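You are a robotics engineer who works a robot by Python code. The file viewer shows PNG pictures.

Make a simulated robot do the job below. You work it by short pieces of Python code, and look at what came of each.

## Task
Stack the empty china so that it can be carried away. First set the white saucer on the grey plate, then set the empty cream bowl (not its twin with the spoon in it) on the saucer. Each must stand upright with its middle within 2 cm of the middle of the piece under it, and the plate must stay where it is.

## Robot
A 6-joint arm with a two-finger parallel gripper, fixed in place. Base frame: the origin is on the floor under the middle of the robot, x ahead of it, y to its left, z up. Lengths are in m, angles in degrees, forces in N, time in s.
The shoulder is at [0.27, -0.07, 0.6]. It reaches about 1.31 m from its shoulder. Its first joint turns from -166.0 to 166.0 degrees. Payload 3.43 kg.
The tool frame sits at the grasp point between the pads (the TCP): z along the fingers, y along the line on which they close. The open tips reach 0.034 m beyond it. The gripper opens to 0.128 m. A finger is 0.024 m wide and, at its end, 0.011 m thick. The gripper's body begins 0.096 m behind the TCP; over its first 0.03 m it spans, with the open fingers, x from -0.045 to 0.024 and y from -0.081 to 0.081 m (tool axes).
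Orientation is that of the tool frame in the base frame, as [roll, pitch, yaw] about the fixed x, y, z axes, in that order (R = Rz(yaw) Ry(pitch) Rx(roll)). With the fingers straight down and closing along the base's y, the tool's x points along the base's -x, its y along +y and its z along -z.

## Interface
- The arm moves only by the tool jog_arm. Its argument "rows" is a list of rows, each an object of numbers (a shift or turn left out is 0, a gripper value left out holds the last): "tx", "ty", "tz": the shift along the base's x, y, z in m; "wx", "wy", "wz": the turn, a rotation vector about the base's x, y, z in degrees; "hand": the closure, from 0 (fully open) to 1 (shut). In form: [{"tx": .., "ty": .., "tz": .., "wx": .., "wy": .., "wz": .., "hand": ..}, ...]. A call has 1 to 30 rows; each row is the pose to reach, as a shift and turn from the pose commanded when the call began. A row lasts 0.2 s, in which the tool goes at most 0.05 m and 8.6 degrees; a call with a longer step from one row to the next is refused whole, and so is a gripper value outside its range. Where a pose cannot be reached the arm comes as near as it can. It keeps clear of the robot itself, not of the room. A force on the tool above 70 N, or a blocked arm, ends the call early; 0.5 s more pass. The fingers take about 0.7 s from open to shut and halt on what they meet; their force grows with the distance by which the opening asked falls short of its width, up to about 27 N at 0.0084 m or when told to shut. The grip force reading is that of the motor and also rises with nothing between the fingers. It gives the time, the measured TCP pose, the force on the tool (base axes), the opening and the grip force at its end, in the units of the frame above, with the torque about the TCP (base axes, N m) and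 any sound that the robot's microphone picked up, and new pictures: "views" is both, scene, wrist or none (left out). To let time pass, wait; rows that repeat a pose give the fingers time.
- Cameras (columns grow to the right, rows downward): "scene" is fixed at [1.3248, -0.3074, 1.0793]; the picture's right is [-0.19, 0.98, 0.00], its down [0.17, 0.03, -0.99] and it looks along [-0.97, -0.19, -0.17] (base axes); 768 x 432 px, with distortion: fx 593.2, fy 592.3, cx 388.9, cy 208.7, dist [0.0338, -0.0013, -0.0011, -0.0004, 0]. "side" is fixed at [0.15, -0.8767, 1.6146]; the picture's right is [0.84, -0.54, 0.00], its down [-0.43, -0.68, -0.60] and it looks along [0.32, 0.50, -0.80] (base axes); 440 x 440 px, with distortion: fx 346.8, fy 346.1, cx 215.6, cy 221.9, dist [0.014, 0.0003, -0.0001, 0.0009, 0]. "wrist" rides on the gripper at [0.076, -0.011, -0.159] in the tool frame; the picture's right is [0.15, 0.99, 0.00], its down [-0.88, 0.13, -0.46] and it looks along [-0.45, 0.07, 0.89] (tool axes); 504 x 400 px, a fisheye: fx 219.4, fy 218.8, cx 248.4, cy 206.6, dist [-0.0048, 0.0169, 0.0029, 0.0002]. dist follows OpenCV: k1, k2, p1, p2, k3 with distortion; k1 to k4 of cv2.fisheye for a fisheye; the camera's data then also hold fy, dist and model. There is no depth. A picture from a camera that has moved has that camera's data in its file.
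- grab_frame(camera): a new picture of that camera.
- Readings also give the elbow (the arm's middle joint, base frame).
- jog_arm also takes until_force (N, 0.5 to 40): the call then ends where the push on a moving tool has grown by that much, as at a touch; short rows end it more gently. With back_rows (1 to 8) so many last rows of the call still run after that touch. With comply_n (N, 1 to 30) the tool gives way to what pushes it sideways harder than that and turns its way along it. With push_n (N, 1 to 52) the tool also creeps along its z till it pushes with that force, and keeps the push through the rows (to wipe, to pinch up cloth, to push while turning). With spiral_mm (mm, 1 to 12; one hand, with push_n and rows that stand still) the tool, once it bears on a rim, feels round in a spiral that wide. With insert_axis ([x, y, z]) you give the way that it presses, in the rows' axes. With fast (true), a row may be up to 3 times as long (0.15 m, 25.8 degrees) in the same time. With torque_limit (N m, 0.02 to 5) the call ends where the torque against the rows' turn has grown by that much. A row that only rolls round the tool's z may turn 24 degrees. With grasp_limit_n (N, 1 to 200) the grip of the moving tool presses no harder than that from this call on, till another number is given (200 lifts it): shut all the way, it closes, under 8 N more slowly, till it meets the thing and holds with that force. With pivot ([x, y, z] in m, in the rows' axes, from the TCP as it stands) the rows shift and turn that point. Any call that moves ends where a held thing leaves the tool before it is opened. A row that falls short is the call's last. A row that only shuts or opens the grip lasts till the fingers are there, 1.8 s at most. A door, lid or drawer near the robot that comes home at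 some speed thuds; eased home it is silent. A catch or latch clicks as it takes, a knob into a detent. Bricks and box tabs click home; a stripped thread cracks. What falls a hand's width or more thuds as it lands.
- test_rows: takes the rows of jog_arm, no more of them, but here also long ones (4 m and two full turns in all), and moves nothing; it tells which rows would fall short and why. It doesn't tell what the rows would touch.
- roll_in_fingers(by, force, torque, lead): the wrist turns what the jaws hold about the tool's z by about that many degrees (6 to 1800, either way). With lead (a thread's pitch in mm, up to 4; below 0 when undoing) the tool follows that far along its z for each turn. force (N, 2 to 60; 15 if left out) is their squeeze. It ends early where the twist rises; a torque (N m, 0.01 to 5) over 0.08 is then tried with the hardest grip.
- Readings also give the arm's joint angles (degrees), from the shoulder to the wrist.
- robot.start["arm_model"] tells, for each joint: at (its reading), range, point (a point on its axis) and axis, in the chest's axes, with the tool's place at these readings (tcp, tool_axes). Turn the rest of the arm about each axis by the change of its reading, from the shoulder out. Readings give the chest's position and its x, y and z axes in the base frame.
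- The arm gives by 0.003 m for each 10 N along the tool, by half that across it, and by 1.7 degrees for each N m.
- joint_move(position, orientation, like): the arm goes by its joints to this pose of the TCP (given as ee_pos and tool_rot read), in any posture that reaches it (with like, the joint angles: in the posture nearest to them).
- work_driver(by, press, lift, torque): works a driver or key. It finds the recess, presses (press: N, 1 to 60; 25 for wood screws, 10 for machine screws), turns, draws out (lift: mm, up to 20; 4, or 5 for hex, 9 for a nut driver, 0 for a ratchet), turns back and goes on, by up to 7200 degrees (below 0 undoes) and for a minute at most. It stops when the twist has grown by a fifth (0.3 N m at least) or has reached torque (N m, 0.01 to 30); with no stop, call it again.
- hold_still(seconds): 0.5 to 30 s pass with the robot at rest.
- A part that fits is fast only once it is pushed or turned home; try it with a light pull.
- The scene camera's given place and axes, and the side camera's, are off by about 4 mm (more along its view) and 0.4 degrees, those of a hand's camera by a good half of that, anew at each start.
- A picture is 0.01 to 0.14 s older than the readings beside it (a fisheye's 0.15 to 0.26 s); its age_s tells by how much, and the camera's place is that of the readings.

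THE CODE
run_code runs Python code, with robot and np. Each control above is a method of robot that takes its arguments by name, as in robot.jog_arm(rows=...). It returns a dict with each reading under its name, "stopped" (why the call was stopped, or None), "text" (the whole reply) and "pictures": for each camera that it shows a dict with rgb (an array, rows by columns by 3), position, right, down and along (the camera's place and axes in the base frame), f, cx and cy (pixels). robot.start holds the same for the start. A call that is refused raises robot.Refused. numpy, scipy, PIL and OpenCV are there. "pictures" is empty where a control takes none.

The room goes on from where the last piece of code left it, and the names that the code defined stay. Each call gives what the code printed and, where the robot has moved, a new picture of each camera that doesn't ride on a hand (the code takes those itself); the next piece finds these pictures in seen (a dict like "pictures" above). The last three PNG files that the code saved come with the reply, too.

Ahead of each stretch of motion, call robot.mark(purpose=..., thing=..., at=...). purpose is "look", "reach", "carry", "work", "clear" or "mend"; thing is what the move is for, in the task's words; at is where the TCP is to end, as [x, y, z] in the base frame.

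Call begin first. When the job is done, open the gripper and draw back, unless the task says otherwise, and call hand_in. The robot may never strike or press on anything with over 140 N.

Request:
begin()

```text
The code runs in /workdir/runs/start0.
time: 0.0
ee_pos: [0.6638, -0.1681, 1.0336]
tool_rot: [179.8, 0.0, -180.0]
contact_force: [-0.3, 0.2, -0.4]
torque: [-0.01, -0.03, 0.01]
grip_width: 0.1279
grip_force: 0.2
joint angles: [13.9, -11.7, 0.0, 93.1, 0.0, 98.5, -13.9]
elbow: [0.1995, -0.0504, 1.1726]
chest position: [0.2701, -0.0009, 0.5985]
chest axes: [[1.0, 0.0, -0.0013], [0.0, 1.0, 0.0008], [0.0013, -0.0008, 1.0]]
at 0 s; pictures: scene, side
```

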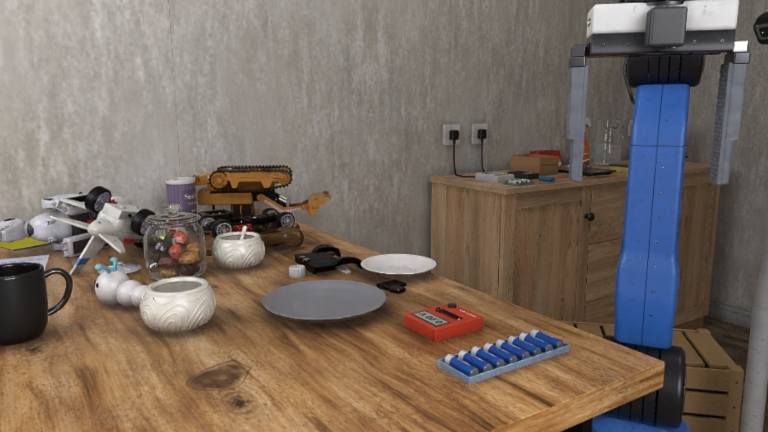

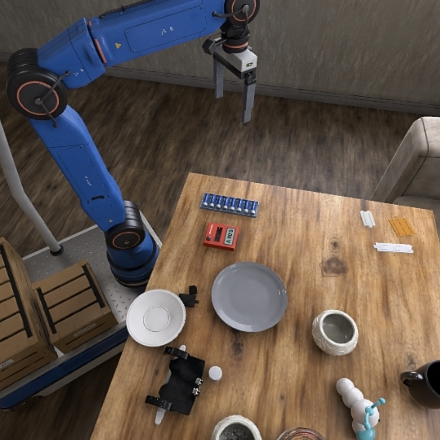

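```python
import numpy as np, cv2
from PIL import Image
print(robot.start.keys())
for k,v in robot.start.items():
    if k!='pictures': print(k,v)
P={}
for c in ['scene','side','wrist']:
    r=robot.grab_frame(camera=c)
    print(r.keys(), r['text'])
    P[c]=r['pictures'][c]
    print({k:v for k,v in P[c].items() if k!='rgb'})
Image.fromarray(P['scene']['rgb']).crop((90,180,500,380)).resize((1640,800),Image.BICUBIC).save('a.png')
Image.fromarray(P['side']['rgb']).crop((100,220,400,440)).resize((1500,1100),Image.BICUBIC).save('b.png')
Image.fromarray(P['wrist']['rgb']).resize((1512,1200),Image.BICUBIC).save('c.png')
```

```text
dict_keys(['stopped', 'text', 'time', 'ee_pos', 'tool_rot', 'contact_force', 'torque', 'grip_width', 'grip_force', 'joint angles', 'elbow', 'chest position', 'chest axes', 'pictures', 'arm_model'])
stopped None
text time: 0.0
ee_pos: [0.6638, -0.1681, 1.0336]
tool_rot: [179.8, 0.0, -180.0]
contact_force: [-0.3, 0.2, -0.4]
torque: [-0.01, -0.03, 0.01]
grip_width: 0.1279
grip_force: 0.2
joint angles: [13.9, -11.7, 0.0, 93.1, 0.0, 98.5, -13.9]
elbow: [0.1995, -0.0504, 1.1726]
chest position: [0.2701, -0.0009, 0.5985]
chest axes: [[1.0, 0.0, -0.0013], [0.0, 1.0, 0.0008], [0.0013, -0.0008, 1.0]]
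time 0.0
ee_pos [0.6638, -0.1681, 1.0336]
tool_rot [179.8, 0.0, -180.0]
contact_force [-0.3, 0.2, -0.4]
torque [-0.01, -0.03, 0.01]
grip_width 0.1279
grip_force 0.2
joint angles [13.9, -11.7, 0.0, 93.1, 0.0, 98.5, -13.9]
elbow [0.1995, -0.0504, 1.1726]
chest position [0.2701, -0.0009, 0.5985]
chest axes [[1.0, 0.0, -0.0013], [0.0, 1.0, 0.0008], [0.0013, -0.0008, 1.0]]
arm_model {'at': [13.89, -11.7, 0.0, 93.12, 0.02, 98.54, -13.89], 'range': [[-164.0, 164.0], [-84.0, 118.0], [0.0, 0.0], [2.0, 147.0], [-164.0, 164.0], [-115.0, 115.0], [-172.0, 172.0]], 'point': [[-0.0006, -0.0696, -0.1634], [-0.0008, -0.0695, 0.0016], [-0.0348, -0.061, 0.1697], [-0.0715, -0.0517, 0.5711], [0.0717, -0.0871, 0.639], [0.3899, -0.1658, 0.6889], [0.39, -0.1658, 0.6189]], 'axis': [[0.0013, -0.0008, -1.0], [0.2401, 0.9707, -0.0005], [0.0, 0.0, 0.0], [0.2401, 0.9707, -0.0005], [0.9597, -0.2373, 0.1505], [0.2401, 0.9708, -0.0002], [0.002, -0.0007, -1.0]], 'slides': [False, False, False, False, False, False, False], 'tcp': [0.3904, -0.166, 0.4379], 'tool_axes': [[-1.0, 0.0001, -0.002], [0.0001, 1.0, -0.0007], [0.002, -0.0007, -1.0]]}
dict_keys(['stopped', 'text', 'taken', 'pictures']) taken
{'position': array([ 1.3248, -0.3074,  1.0793]), 'right': array([-0.1942,  0.981 ,  0.    ]), 'down': array([ 0.1679,  0.0332, -0.9853]), 'along': array([-0.9665, -0.1913, -0.1711]), 'f': 593.2, 'cx': 388.9, 'cy': 208.7, 'fy': 592.3, 'dist': array([ 0.0338, -0.0013, -0.0011, -0.0004,  0.    ]), 'model': 'radial', 'age_s': 0.108}
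dict_keys(['stopped', 'text', 'taken', 'pictures']) taken
{'position': array([ 0.15  , -0.8767,  1.6146]), 'right': array([ 0.842 , -0.5394,  0.    ]), 'down': array([-0.4335, -0.6766, -0.5952]), 'along': array([ 0.3211,  0.5012, -0.8035]), 'f': 346.8, 'cx': 215.6, 'cy': 221.9, 'fy': 346.1, 'dist': array([ 0.014 ,  0.0003, -0.0001,  0.0009,  0.    ]), 'model': 'radial', 'age_s': 0.126}
dict_keys(['stopped', 'text', 'taken', 'pictures']) taken
{'position': array([ 0.5883, -0.1791,  1.1927]), 'right': array([-0.1457,  0.9893, -0.0011]), 'down': array([0.8804, 0.1302, 0.4559]), 'along': array([ 0.4513,  0.0655, -0.89  ]), 'f': 219.4, 'cx': 248.4, 'cy': 206.6, 'fy': 218.8, 'dist': array([-0.0048,  0.0169,  0.0029,  0.0002]), 'model': 'fisheye', 'age_s': 0.194}
at 0 s; pictures: a.png, b.png, c.png
```

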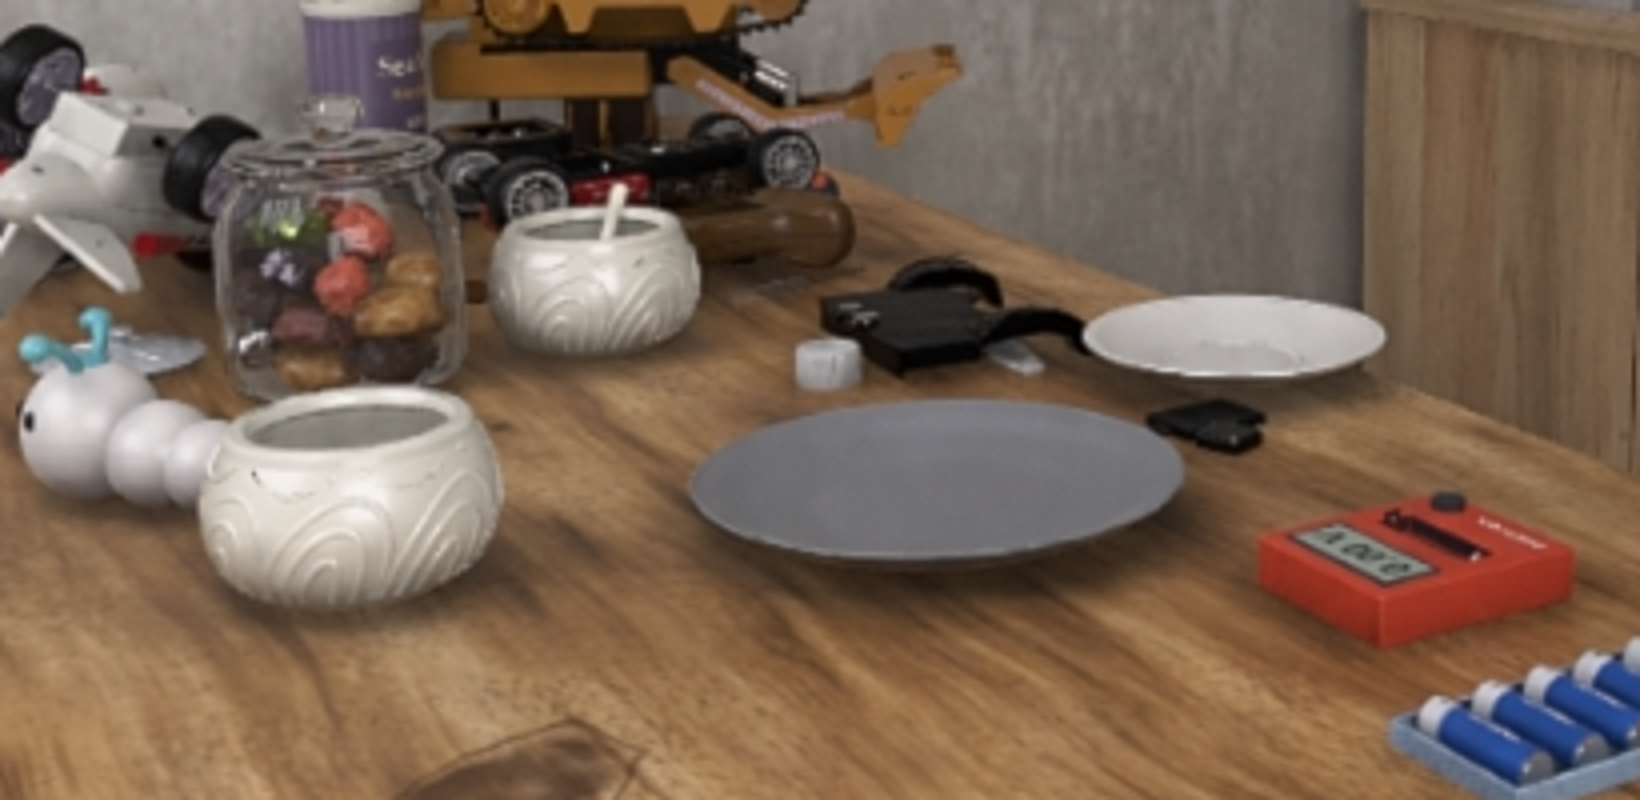

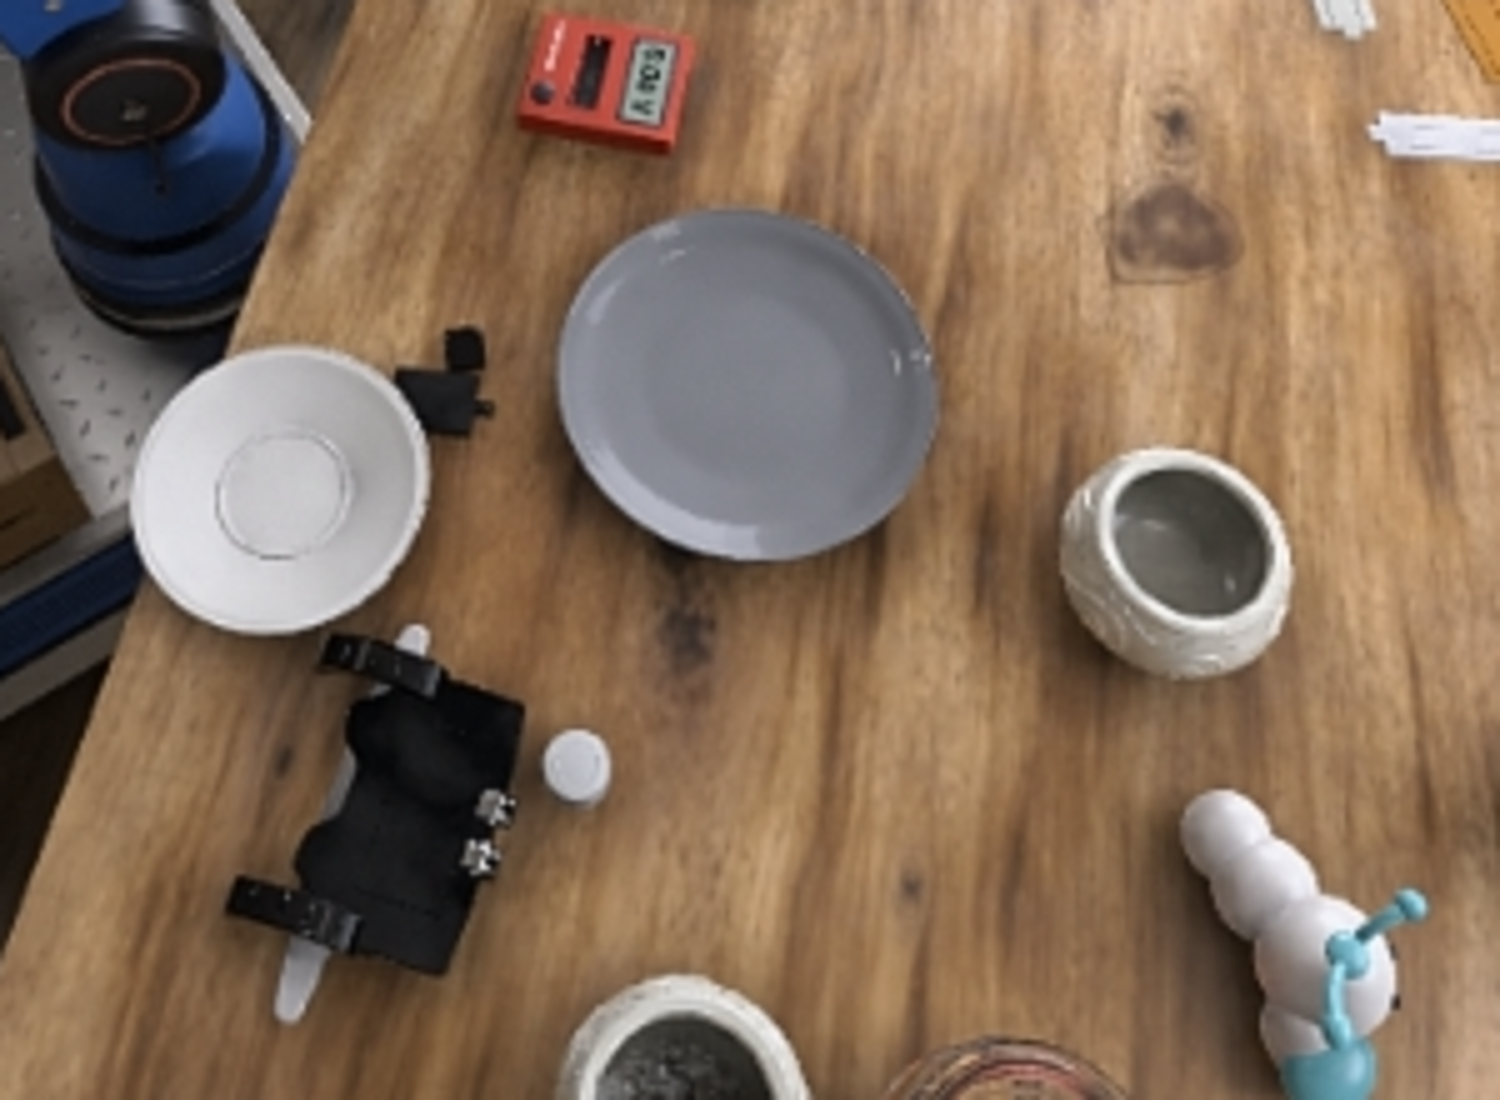

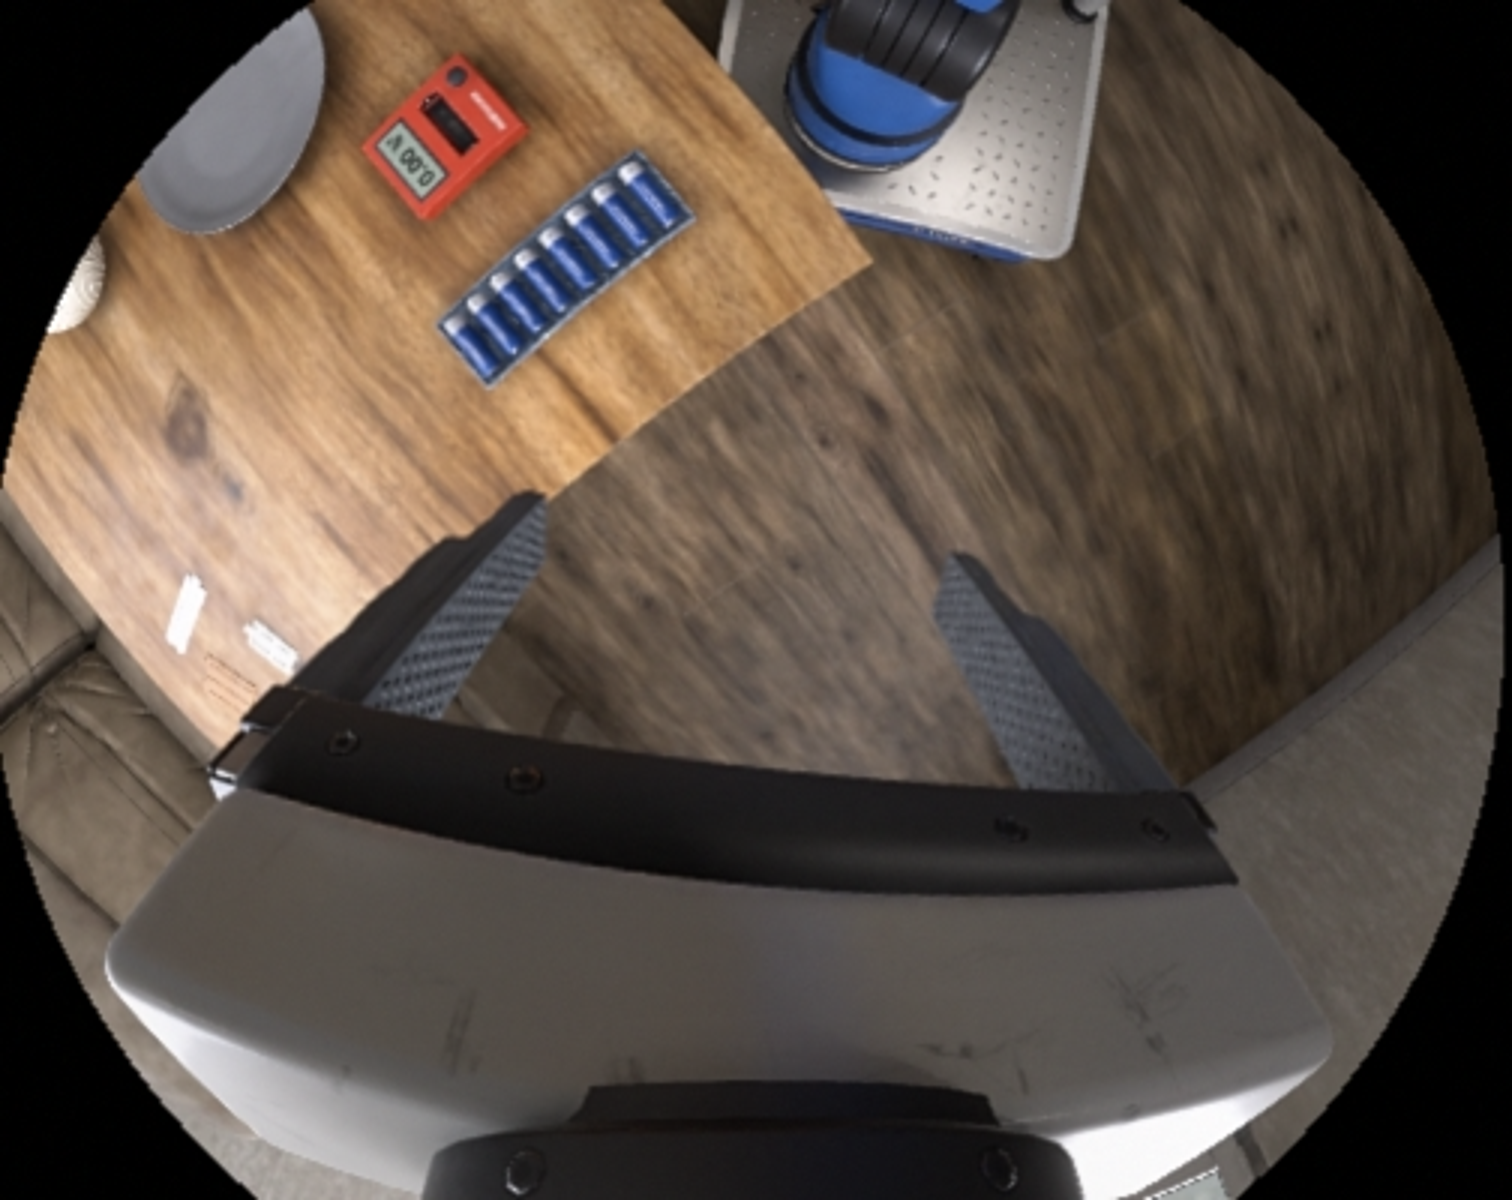

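```python
from scipy.optimize import least_squares
from scipy.spatial.transform import Rotation as Rot
def Kof(c): return np.array([[c['f'],0,c['cx']],[0,c['fy'],c['cy']],[0,0,1.]])
def Rof(c): return np.array([c['right'],c['down'],c['along']])
def proj(c,X):
    X=np.atleast_2d(np.array(X,float)); Y=(X-c['position'])@Rof(c).T
    if c['model']=='fisheye':
        r=np.hypot(Y[:,0],Y[:,1]); th=np.arctan2(r,Y[:,2]); k=c['dist']
        td=th*(1+k[0]*th**2+k[1]*th**4+k[2]*th**6+k[3]*th**8)
        return np.c_[c['f']*td*Y[:,0]/r+c['cx'],c['fy']*td*Y[:,1]/r+c['cy']]
    return cv2.projectPoints(Y.reshape(-1,1,3),np.zeros(3),np.zeros(3),Kof(c),np.array(c['dist']))[0].reshape(-1,2)
def ray(c,uv):
    uv=np.array(uv,float).reshape(-1,1,2)
    if c['model']=='fisheye': n=cv2.fisheye.undistortPoints(uv,Kof(c),np.array(c['dist']))
    else: n=cv2.undistortPoints(uv,Kof(c),np.array(c['dist']))
    n=n.reshape(-1,2); d=np.c_[n,np.ones(len(n))]@Rof(c)
    return d/np.linalg.norm(d,axis=1)[:,None]
def onz(c,uv,z):
    d=ray(c,uv); return c['position']+d*((z-c['position'][2])/d[:,2])[:,None]
def tri(obs):
    A=np.zeros((3,3));b=np.zeros(3)
    for c,uv in obs:
        d=ray(c,uv)[0];M=np.eye(3)-np.outer(d,d);A+=M;b+=M@c['position']
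    X=np.linalg.solve(A,b)
    return X,[np.round(proj(c,X)[0]-uv,1) for c,uv in obs]
def avg(cam,n=6):
    L=[robot.grab_frame(camera=cam)['pictures'][cam] for i in range(n)]
    c=dict(L[-1]); c['rgb']=np.mean([l['rgb'] for l in L],0).round().astype(np.uint8); return c
def crop(c,box,s,name,pts=None,gamma=1):
    x0,y0,x1,y1=box
    im=c['rgb'][y0:y1,x0:x1]
    if gamma!=1: im=(255*(im/255.)**gamma).astype(np.uint8)
    im=cv2.resize(im,None,fx=s,fy=s,interpolation=cv2.INTER_CUBIC)
    if pts is not None:
        cols=[(255,0,0),(0,255,0),(0,100,255),(255,255,0),(255,0,255),(0,255,255)]
        for i,pp in enumerate(pts):
            for u,v in pp:
                if np.isfinite(u) and abs(u)<1e4 and abs(v)<1e4: cv2.circle(im,(int(round((u-x0+.5)*s-.5)),int(round((v-y0+.5)*s-.5))),2,cols[i%6],-1)
    Image.fromarray(im).save(name)
def unc(p,box,s): return (np.array(p,float)+.5)/s-.5+np.array(box[:2])
S0=avg('scene');D0=avg('side');W0=avg('wrist')
print('corner',tri([(S0,(664,362)),(D0,(189.5,172.5)),(W0,(290.7,87.5))]))
print('corner',tri([(S0,(664,362)),(D0,(189.5,172.5))]))
print('knot',tri([(S0,(239,403)),(D0,(334.5,244)),(W0,(77.5,163))]))
print('button',tri([(S0,unc((1448,499),(90,180),4)),(D0,unc((543,91),(100,220),5)),(W0,(152,25))]))
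print('cap',tri([(S0,unc((828,345),(90,180),4)),(D0,unc((578,760),(100,220),5))]))
for n,a,b in [('saucer',(1235,336),(281,490)),('plate',(937,478),(748,385)),('bowl',(350,422),(1187,540))]:
    print(n,tri([(S0,unc(a,(90,180),4)),(D0,unc(b,(100,220),5))]))
crop(S0,(345,235,455,305),14,'a.png');crop(D0,(115,275,205,360),14,'b.png');crop(S0,(125,265,230,345),14,'c.png')
```

```text
corner (array([ 0.5393667 , -0.10169255,  0.74689085]), [array([-2.3,  2.2]), array([ 0.3, -1.1]), array([ 0.7, -1.2])])
corner (array([ 0.5367468 , -0.10105457,  0.74674887]), [array([-2.3,  1.5]), array([-0.5, -0.9])])
knot (array([ 0.74889036, -0.59488788,  0.75113584]), [array([-2.1, -0.8]), array([ 0.3, -0.6]), array([ 0.9, -0.9])])
button (array([ 0.43904337, -0.38622065,  0.77268638]), [array([-1.9,  1.1]), array([ 0.2, -0.9]), array([ 0.7, -1.2])])
cap (array([ 0.25494448, -0.70646636,  0.76912108]), [array([-1.5,  0.3]), array([-1. , -0.8])])
saucer (array([ 0.19815127, -0.51544838,  0.76737216]), [array([-2.1,  0.8]), array([-1.2, -1.3])])
plate (array([ 0.43049166, -0.59685526,  0.76557899]), [array([-2.3,  0.5]), array([-1.2, -0.9])])
bowl (array([ 0.5419761 , -0.78796811,  0.81313265]), [array([-1.2, -0.1]), array([-0.7, -0.3])])
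at 0 s; pictures: a.png, b.png, c.png
```

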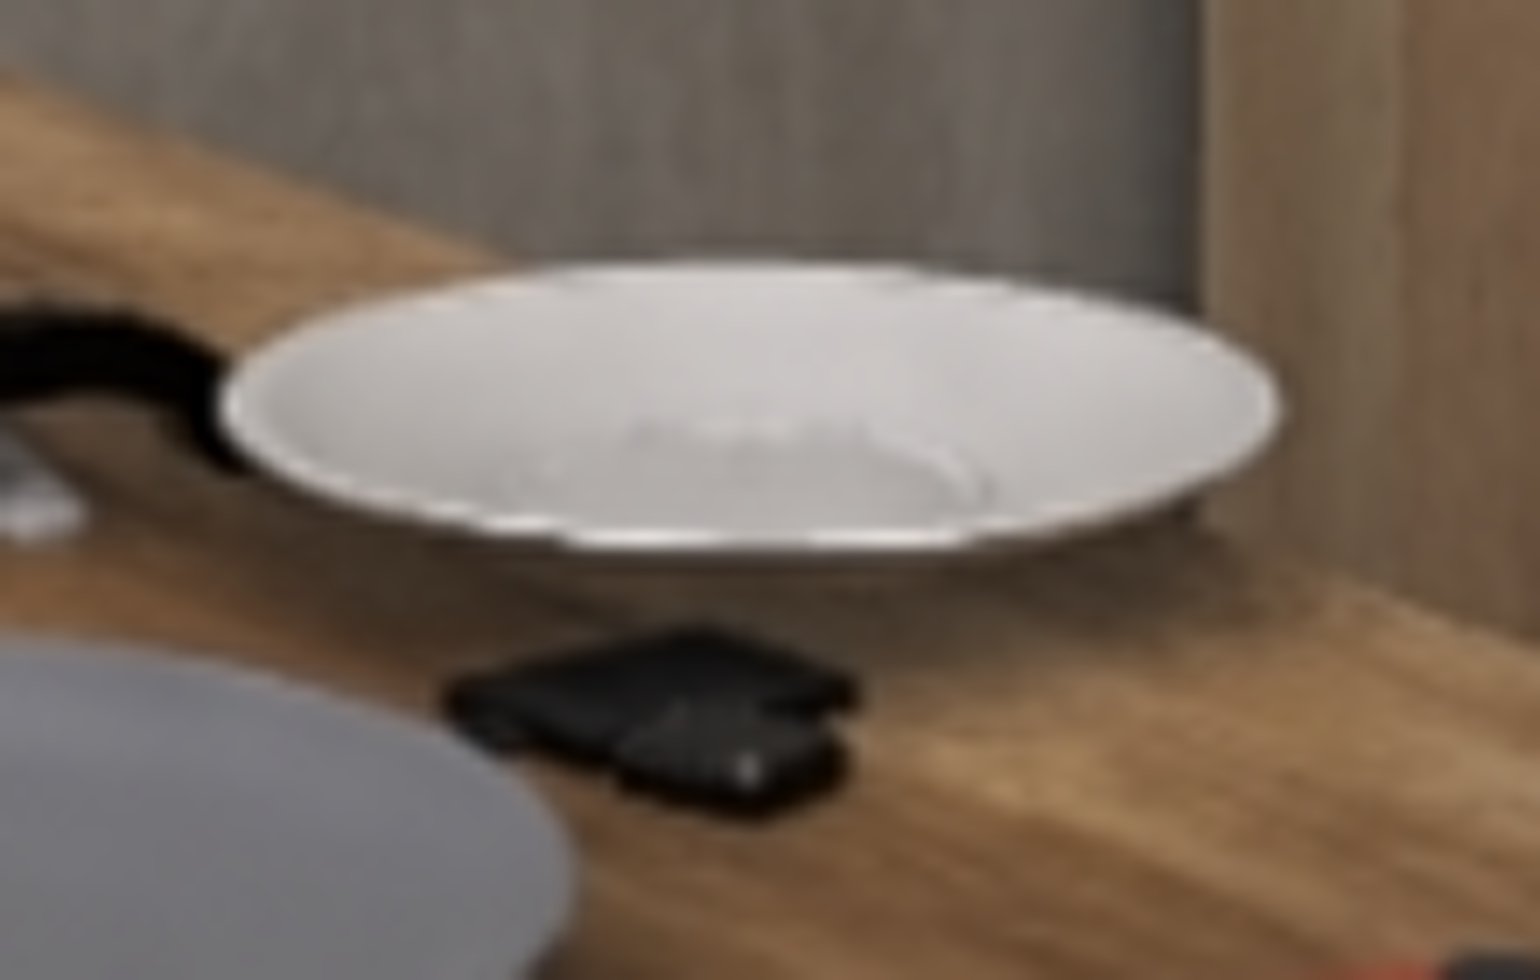

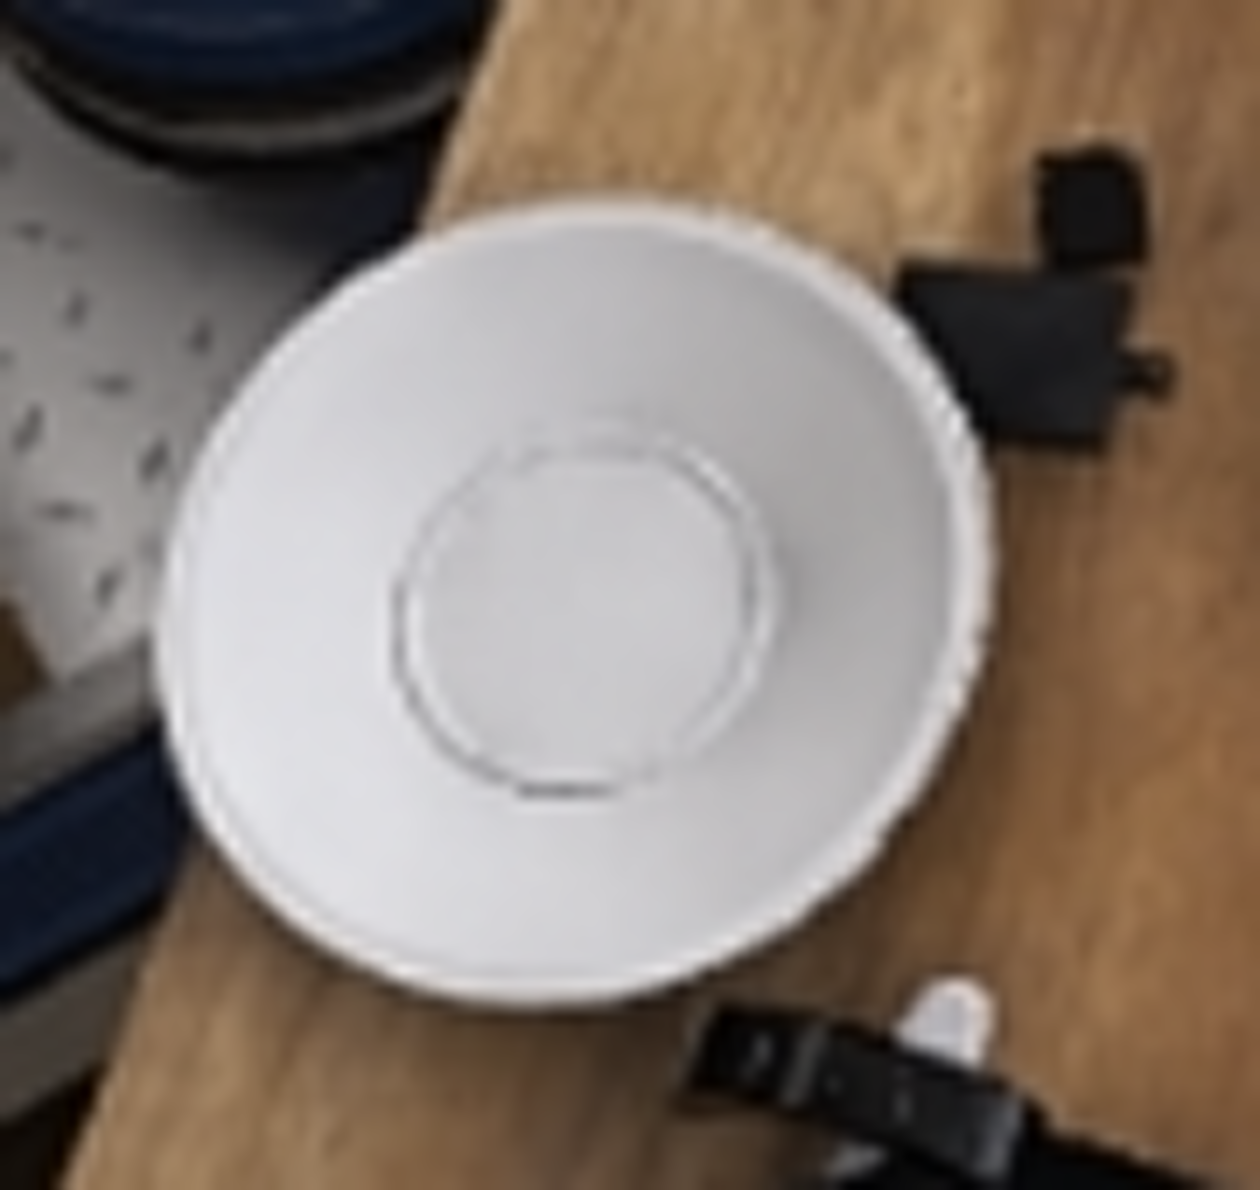

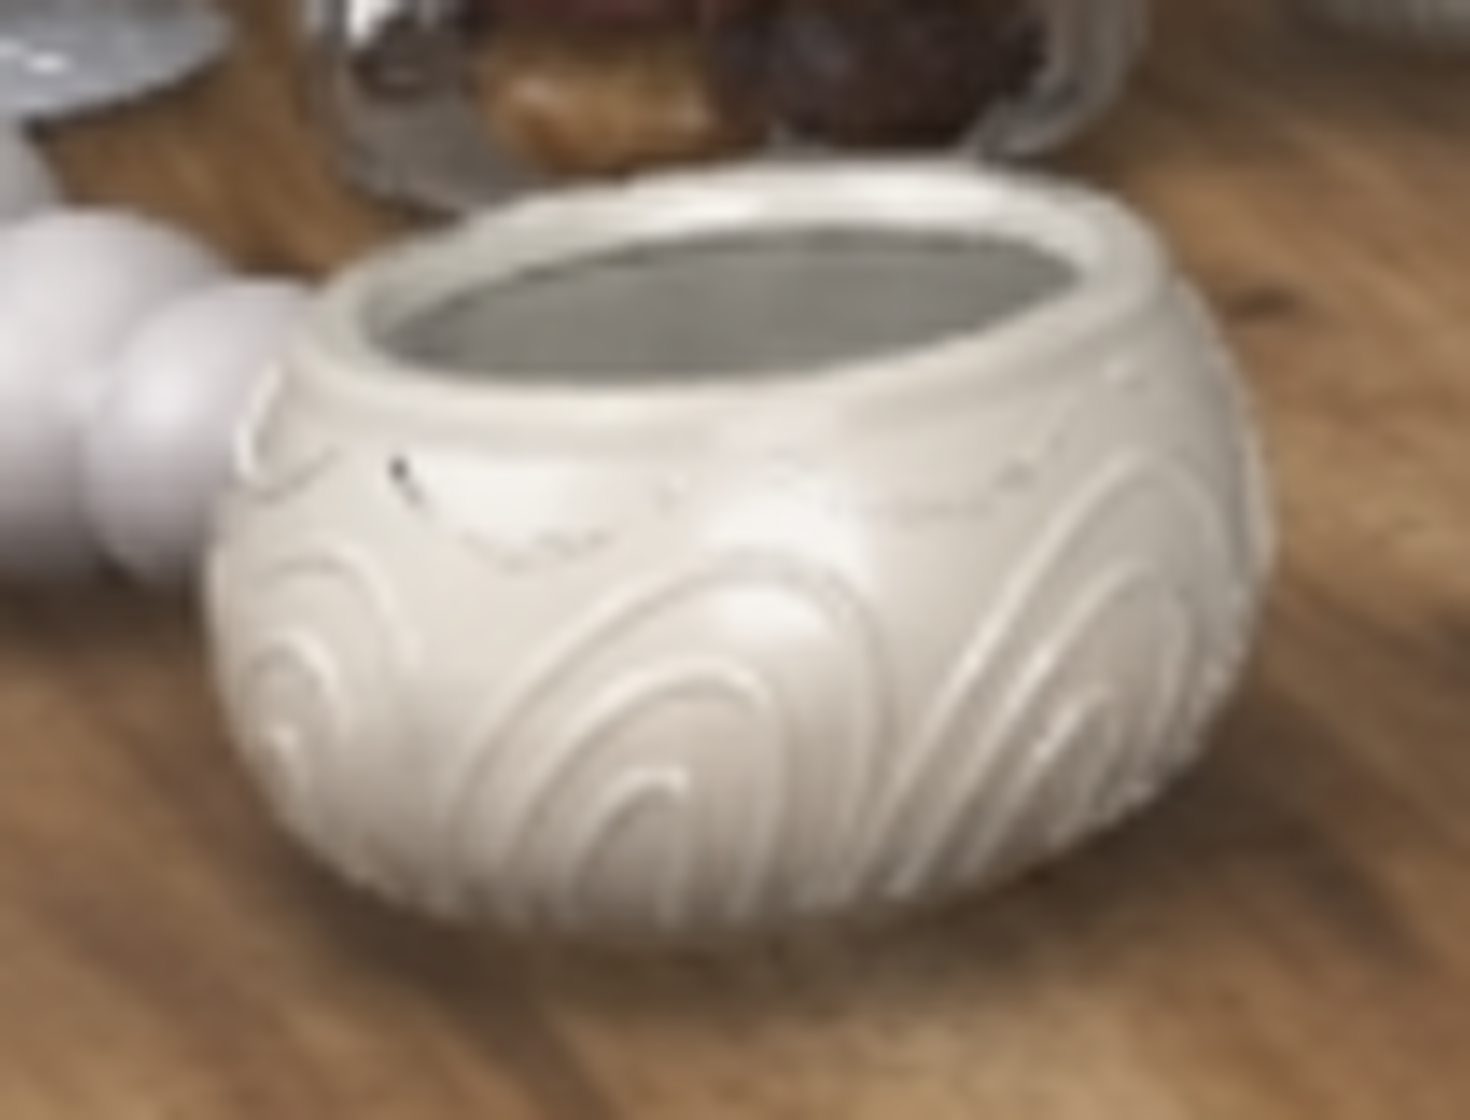

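```python
def circ(p,n=72):
    a=np.linspace(0,2*np.pi,n,endpoint=False)
    return np.c_[p[0]+p[3]*np.cos(a),p[1]+p[3]*np.sin(a),np.full(n,p[2])]
def dcurve(c,p,uv):
    q=proj(c,circ(p,360)); uv=np.array(uv,float)
    i=np.argmin(((uv[:,None]-q[None])**2).sum(2),1)
    t=q[(i+1)%360]-q[i-1]; t/=np.linalg.norm(t,axis=1)[:,None]
    d=uv-q[i]; return d[:,0]*t[:,1]-d[:,1]*t[:,0]
def fitc(obs,p0):
    r=least_squares(lambda p:np.concatenate([dcurve(c,p,uv) for c,uv in obs]),p0,x_scale=0.01,diff_step=1e-4,loss='soft_l1')
    return r.x,np.sqrt(np.mean(r.fun**2))
sS=unc([(217,405),(300,335),(500,277),(750,260),(1000,281),(1200,340),(1283,405),(1200,485),(1000,538),(750,552),(500,535),(300,480)],(345,235),14)
sD=unc([(155,620),(205,400),(400,245),(600,197),(800,245),(950,390),(998,560),(950,750),(800,915),(540,1008),(330,940),(200,790)],(115,275),14)
sau,e=fitc([(S0,sS),(D0,sD)],[.2,-.515,.77,.07]);print('saucer',sau,e)
wS=unc([(505,490),(640,432),(750,425),(870,432),(992,490)],(345,235),14)
wD=unc([(395,620),(440,500),(600,425),(720,470),(777,600),(710,735),(570,795),(450,750)],(115,275),14)
well,e=fitc([(S0,wS),(D0,wD)],[.2,-.515,.755,.03]);print('well',well,e)
pS=unc([(690,488),(750,435),(850,407),(960,399),(1080,411),(1160,440),(1186,472),(1140,520),(1040,550),(920,561),(800,550),(720,522)],(90,180),4)
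pD=unc([(558,375),(595,270),(660,222),(735,208),(830,232),(905,300),(939,400),(905,495),(840,545),(760,561),(660,535),(585,465)],(100,220),5)
pla,e=fitc([(S0,pS),(D0,pD)],[.43,-.597,.77,.1]);print('plate',pla,e)
bS=unc([(298,335),(400,255),(600,185),(850,157),(1050,178),(1165,255)],(125,265),14)
bD=unc([(1097,520),(1115,468),(1165,449),(1230,470),(1275,520),(1283,570),(1260,615),(1205,634),(1140,605)],(100,220),5)
bow,e=fitc([(S0,bS),(D0,bD)],[.54,-.788,.81,.04]);print('bowl',bow,e)
for uv in unc([(207,600),(1275,520)],(125,265),14):
    d=ray(S0,uv)[0]; v=bow[:2]-S0['position'][:2]; t=v@d[:2]/(d[:2]@d[:2]); X=S0['position']+t*d; print(X,np.linalg.norm(X[:2]-bow[:2]))
print('edge',onz(D0,[(189.5,172.5),unc((510,0),(115,275),14),unc((60,1185),(115,275),14),(91,439)],.748))
print('lighter',onz(D0,unc([(900,265),(1040,155),(1140,160),(1170,375),(1105,445),(985,445)],(115,275),14),.757))
print('black',onz(D0,unc([(700,1020),(690,1085),(950,990),(1040,1110)],(115,275),14),.765))
crop(S0,(125,235,455,345),5,'a.png',[proj(S0,circ(p)) for p in (sau,well,pla,bow)])
crop(D0,(115,245,375,375),6,'b.png',[proj(D0,circ(p)) for p in (sau,well,pla,bow)])
crop(D0,(300,295,370,365),16,'c.png')
```

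```text
saucer [ 0.20066113 -0.51467616  0.77057369  0.07555039] 0.8533168875490043
well [ 0.20045834 -0.51539348  0.75672077  0.03504282] 0.78299754305173
plate [ 0.43223738 -0.59324699  0.76962199  0.0998879 ] 0.9121977786706534
bowl [ 0.54248385 -0.787955    0.814532    0.04337608] 0.8532303575399303
[ 0.5719507  -0.83037411  0.78572606] 0.05164955233211359
[ 0.51629973 -0.7388931   0.78164361] 0.05561185062953314
edge [[ 0.53542343 -0.10685167  0.748     ]
 [ 0.24528445 -0.39312171  0.748     ]
 [ 0.07918344 -0.55659323  0.748     ]
 [-0.03448332 -0.67578049  0.748     ]]
lighter [[ 0.28164137 -0.48926443  0.757     ]
 [ 0.31561034 -0.48373807  0.757     ]
 [ 0.33135403 -0.49508203  0.757     ]
 [ 0.313489   -0.53616978  0.757     ]
 [ 0.2961739  -0.54154328  0.757     ]
 [ 0.27737165 -0.52949636  0.757     ]]
black [[ 0.18362107 -0.5968249   0.765     ]
 [ 0.17715278 -0.60554347  0.765     ]
 [ 0.22218179 -0.61554838  0.765     ]
 [ 0.22520179 -0.64125241  0.765     ]]
at 0 s; pictures: a.png, b.png, c.png
```

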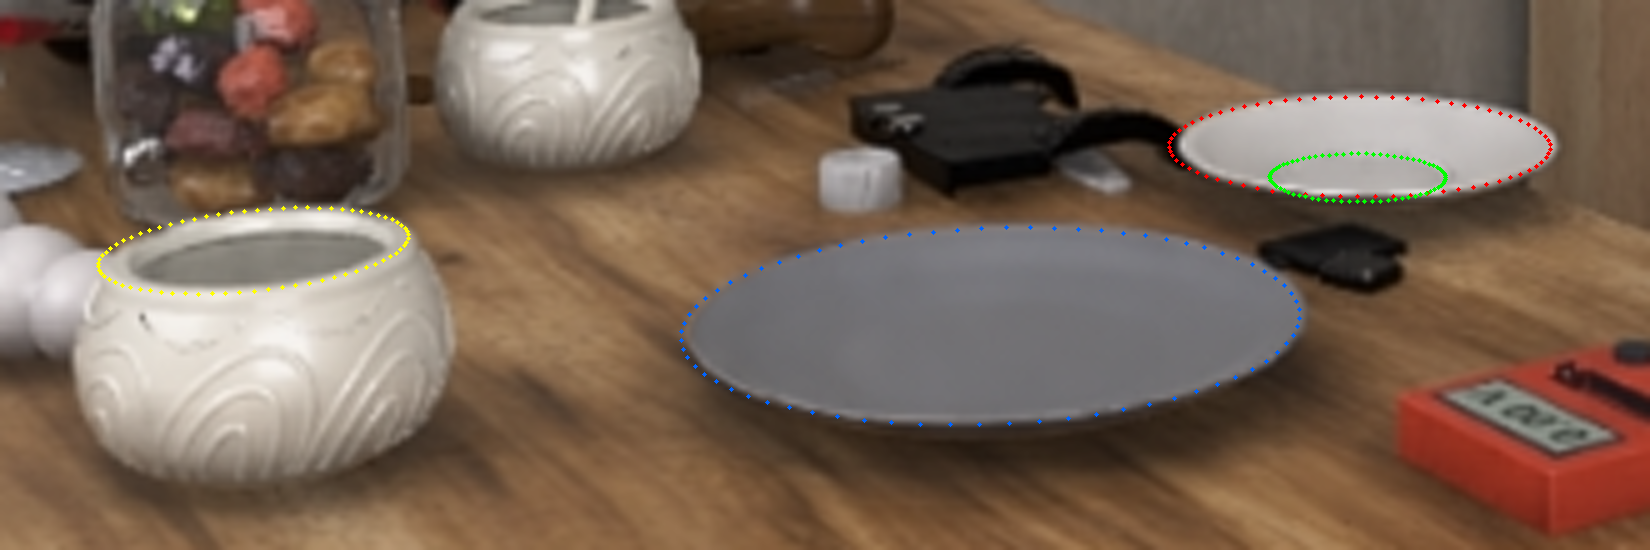

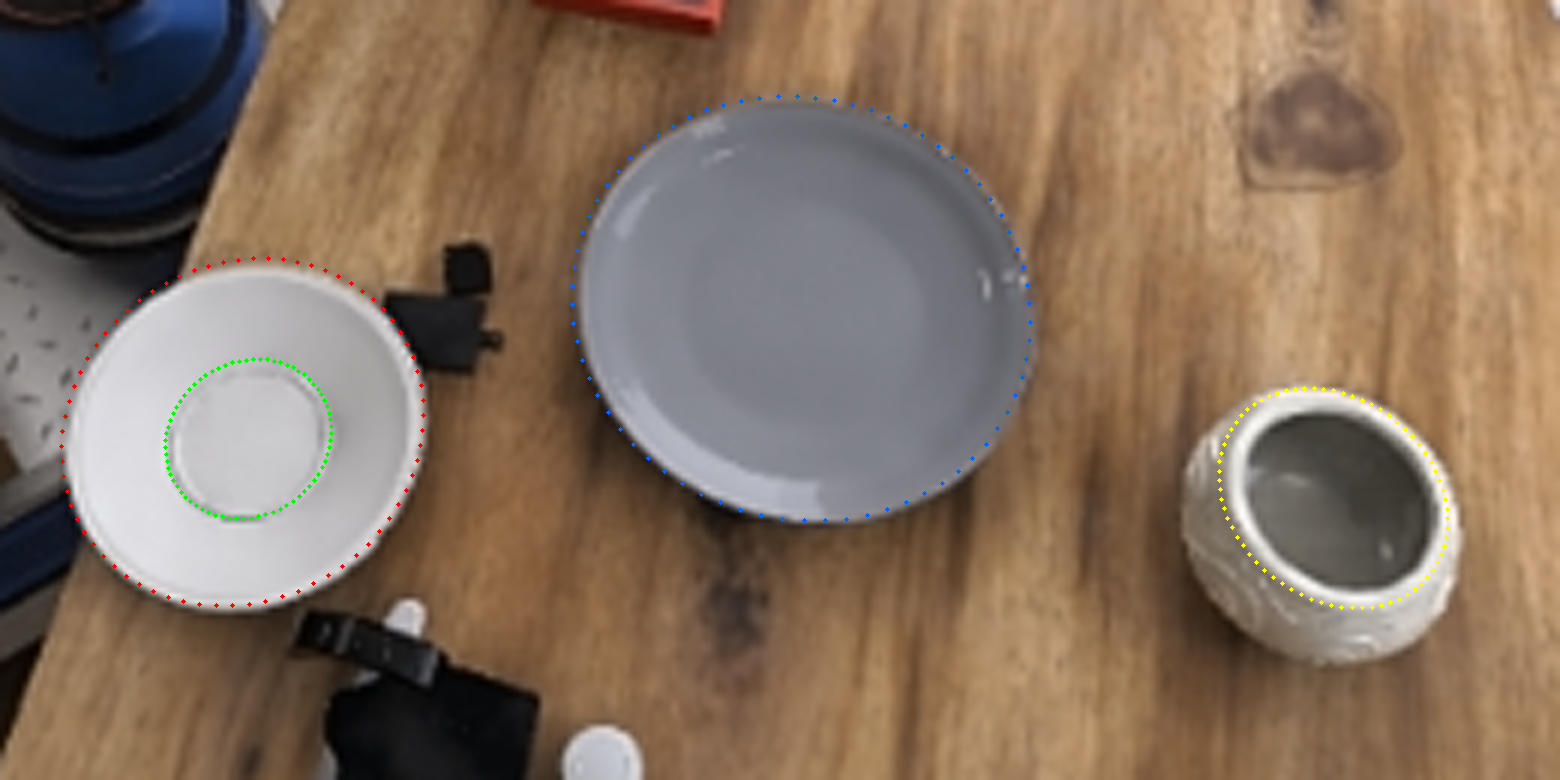

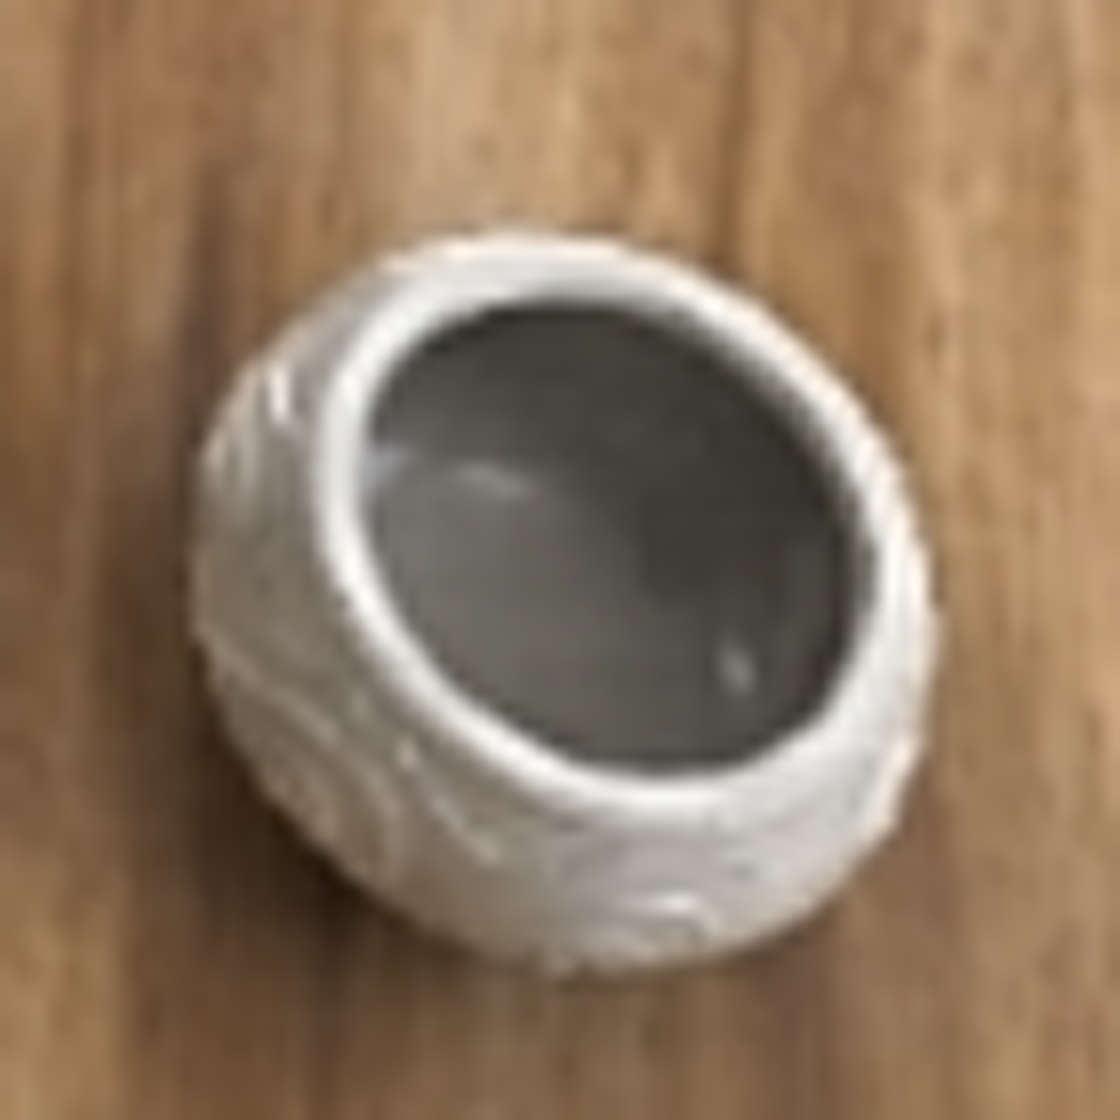

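```python
def pose(r): return np.array(r['ee_pos']),Rot.from_euler('xyz',r['tool_rot'],degrees=True)
p0,R0=pose(robot.start)
def T(p,R,X): return p+R.apply(np.array(X,float))
tips=[(x,s*y,.034) for s in(1,-1) for x in(-.012,.012) for y in(.064,.075)]
body=[(x,y,z) for x in(-.045,.024) for y in(-.081,.081) for z in(-.096,-.126)]
crop(S0,(550,0,768,200),7,'a.png',[proj(S0,T(p0,R0,tips)),proj(S0,T(p0,R0,body))],gamma=.7)
crop(D0,(185,0,285,135),10,'b.png',[proj(D0,T(p0,R0,tips)),proj(D0,T(p0,R0,body))],gamma=.7)
crop(W0,(60,140,450,320),4,'c.png',[proj(W0,T(p0,R0,tips)),proj(W0,T(p0,R0,body))],gamma=.7)
print('handle foot',tri([(D0,(56,250)),(W0,(360,3))]))
d=ray(D0,[(0,140),(20,195)]);print(d)
for z in(.6,.65,.7): print(z,onz(D0,[(87,262),(33,285),(113,311),(3,237)],z))
print(tri([(D0,(87,262)),(S0,(743,371))]))
```

```text
handle foot (array([-0.00973134,  0.23456263,  0.2451839 ]), [array([0.8, 0.5]), array([ 0.8, -0.3])])
[[-0.08169551  0.82906403 -0.55315339]
 [-0.103326    0.74524504 -0.65873634]]
0.6 [[ 0.10236148 -0.15245798  0.6       ]
 [-0.07231799 -0.14057807  0.6       ]
 [ 0.10846031 -0.36045289  0.6       ]
 [-0.10941382  0.10348816  0.6       ]]
0.65 [[ 0.10470913 -0.18814899  0.65      ]
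 [-0.06136205 -0.17685453  0.65      ]
 [ 0.1105074  -0.38589381  0.65      ]
 [-0.09662977  0.055184    0.65      ]]
0.7 [[ 0.10705678 -0.22384     0.7       ]
 [-0.05040611 -0.21313099  0.7       ]
 [ 0.1125545  -0.41133473  0.7       ]
 [-0.08384573  0.00687983  0.7       ]]
(array([0.10218508, 0.0626428 , 0.49820196]), [array([-11.8, -27.4]), array([-56.8,  25.2])])
at 0 s; pictures: a.png, b.png, c.png
```

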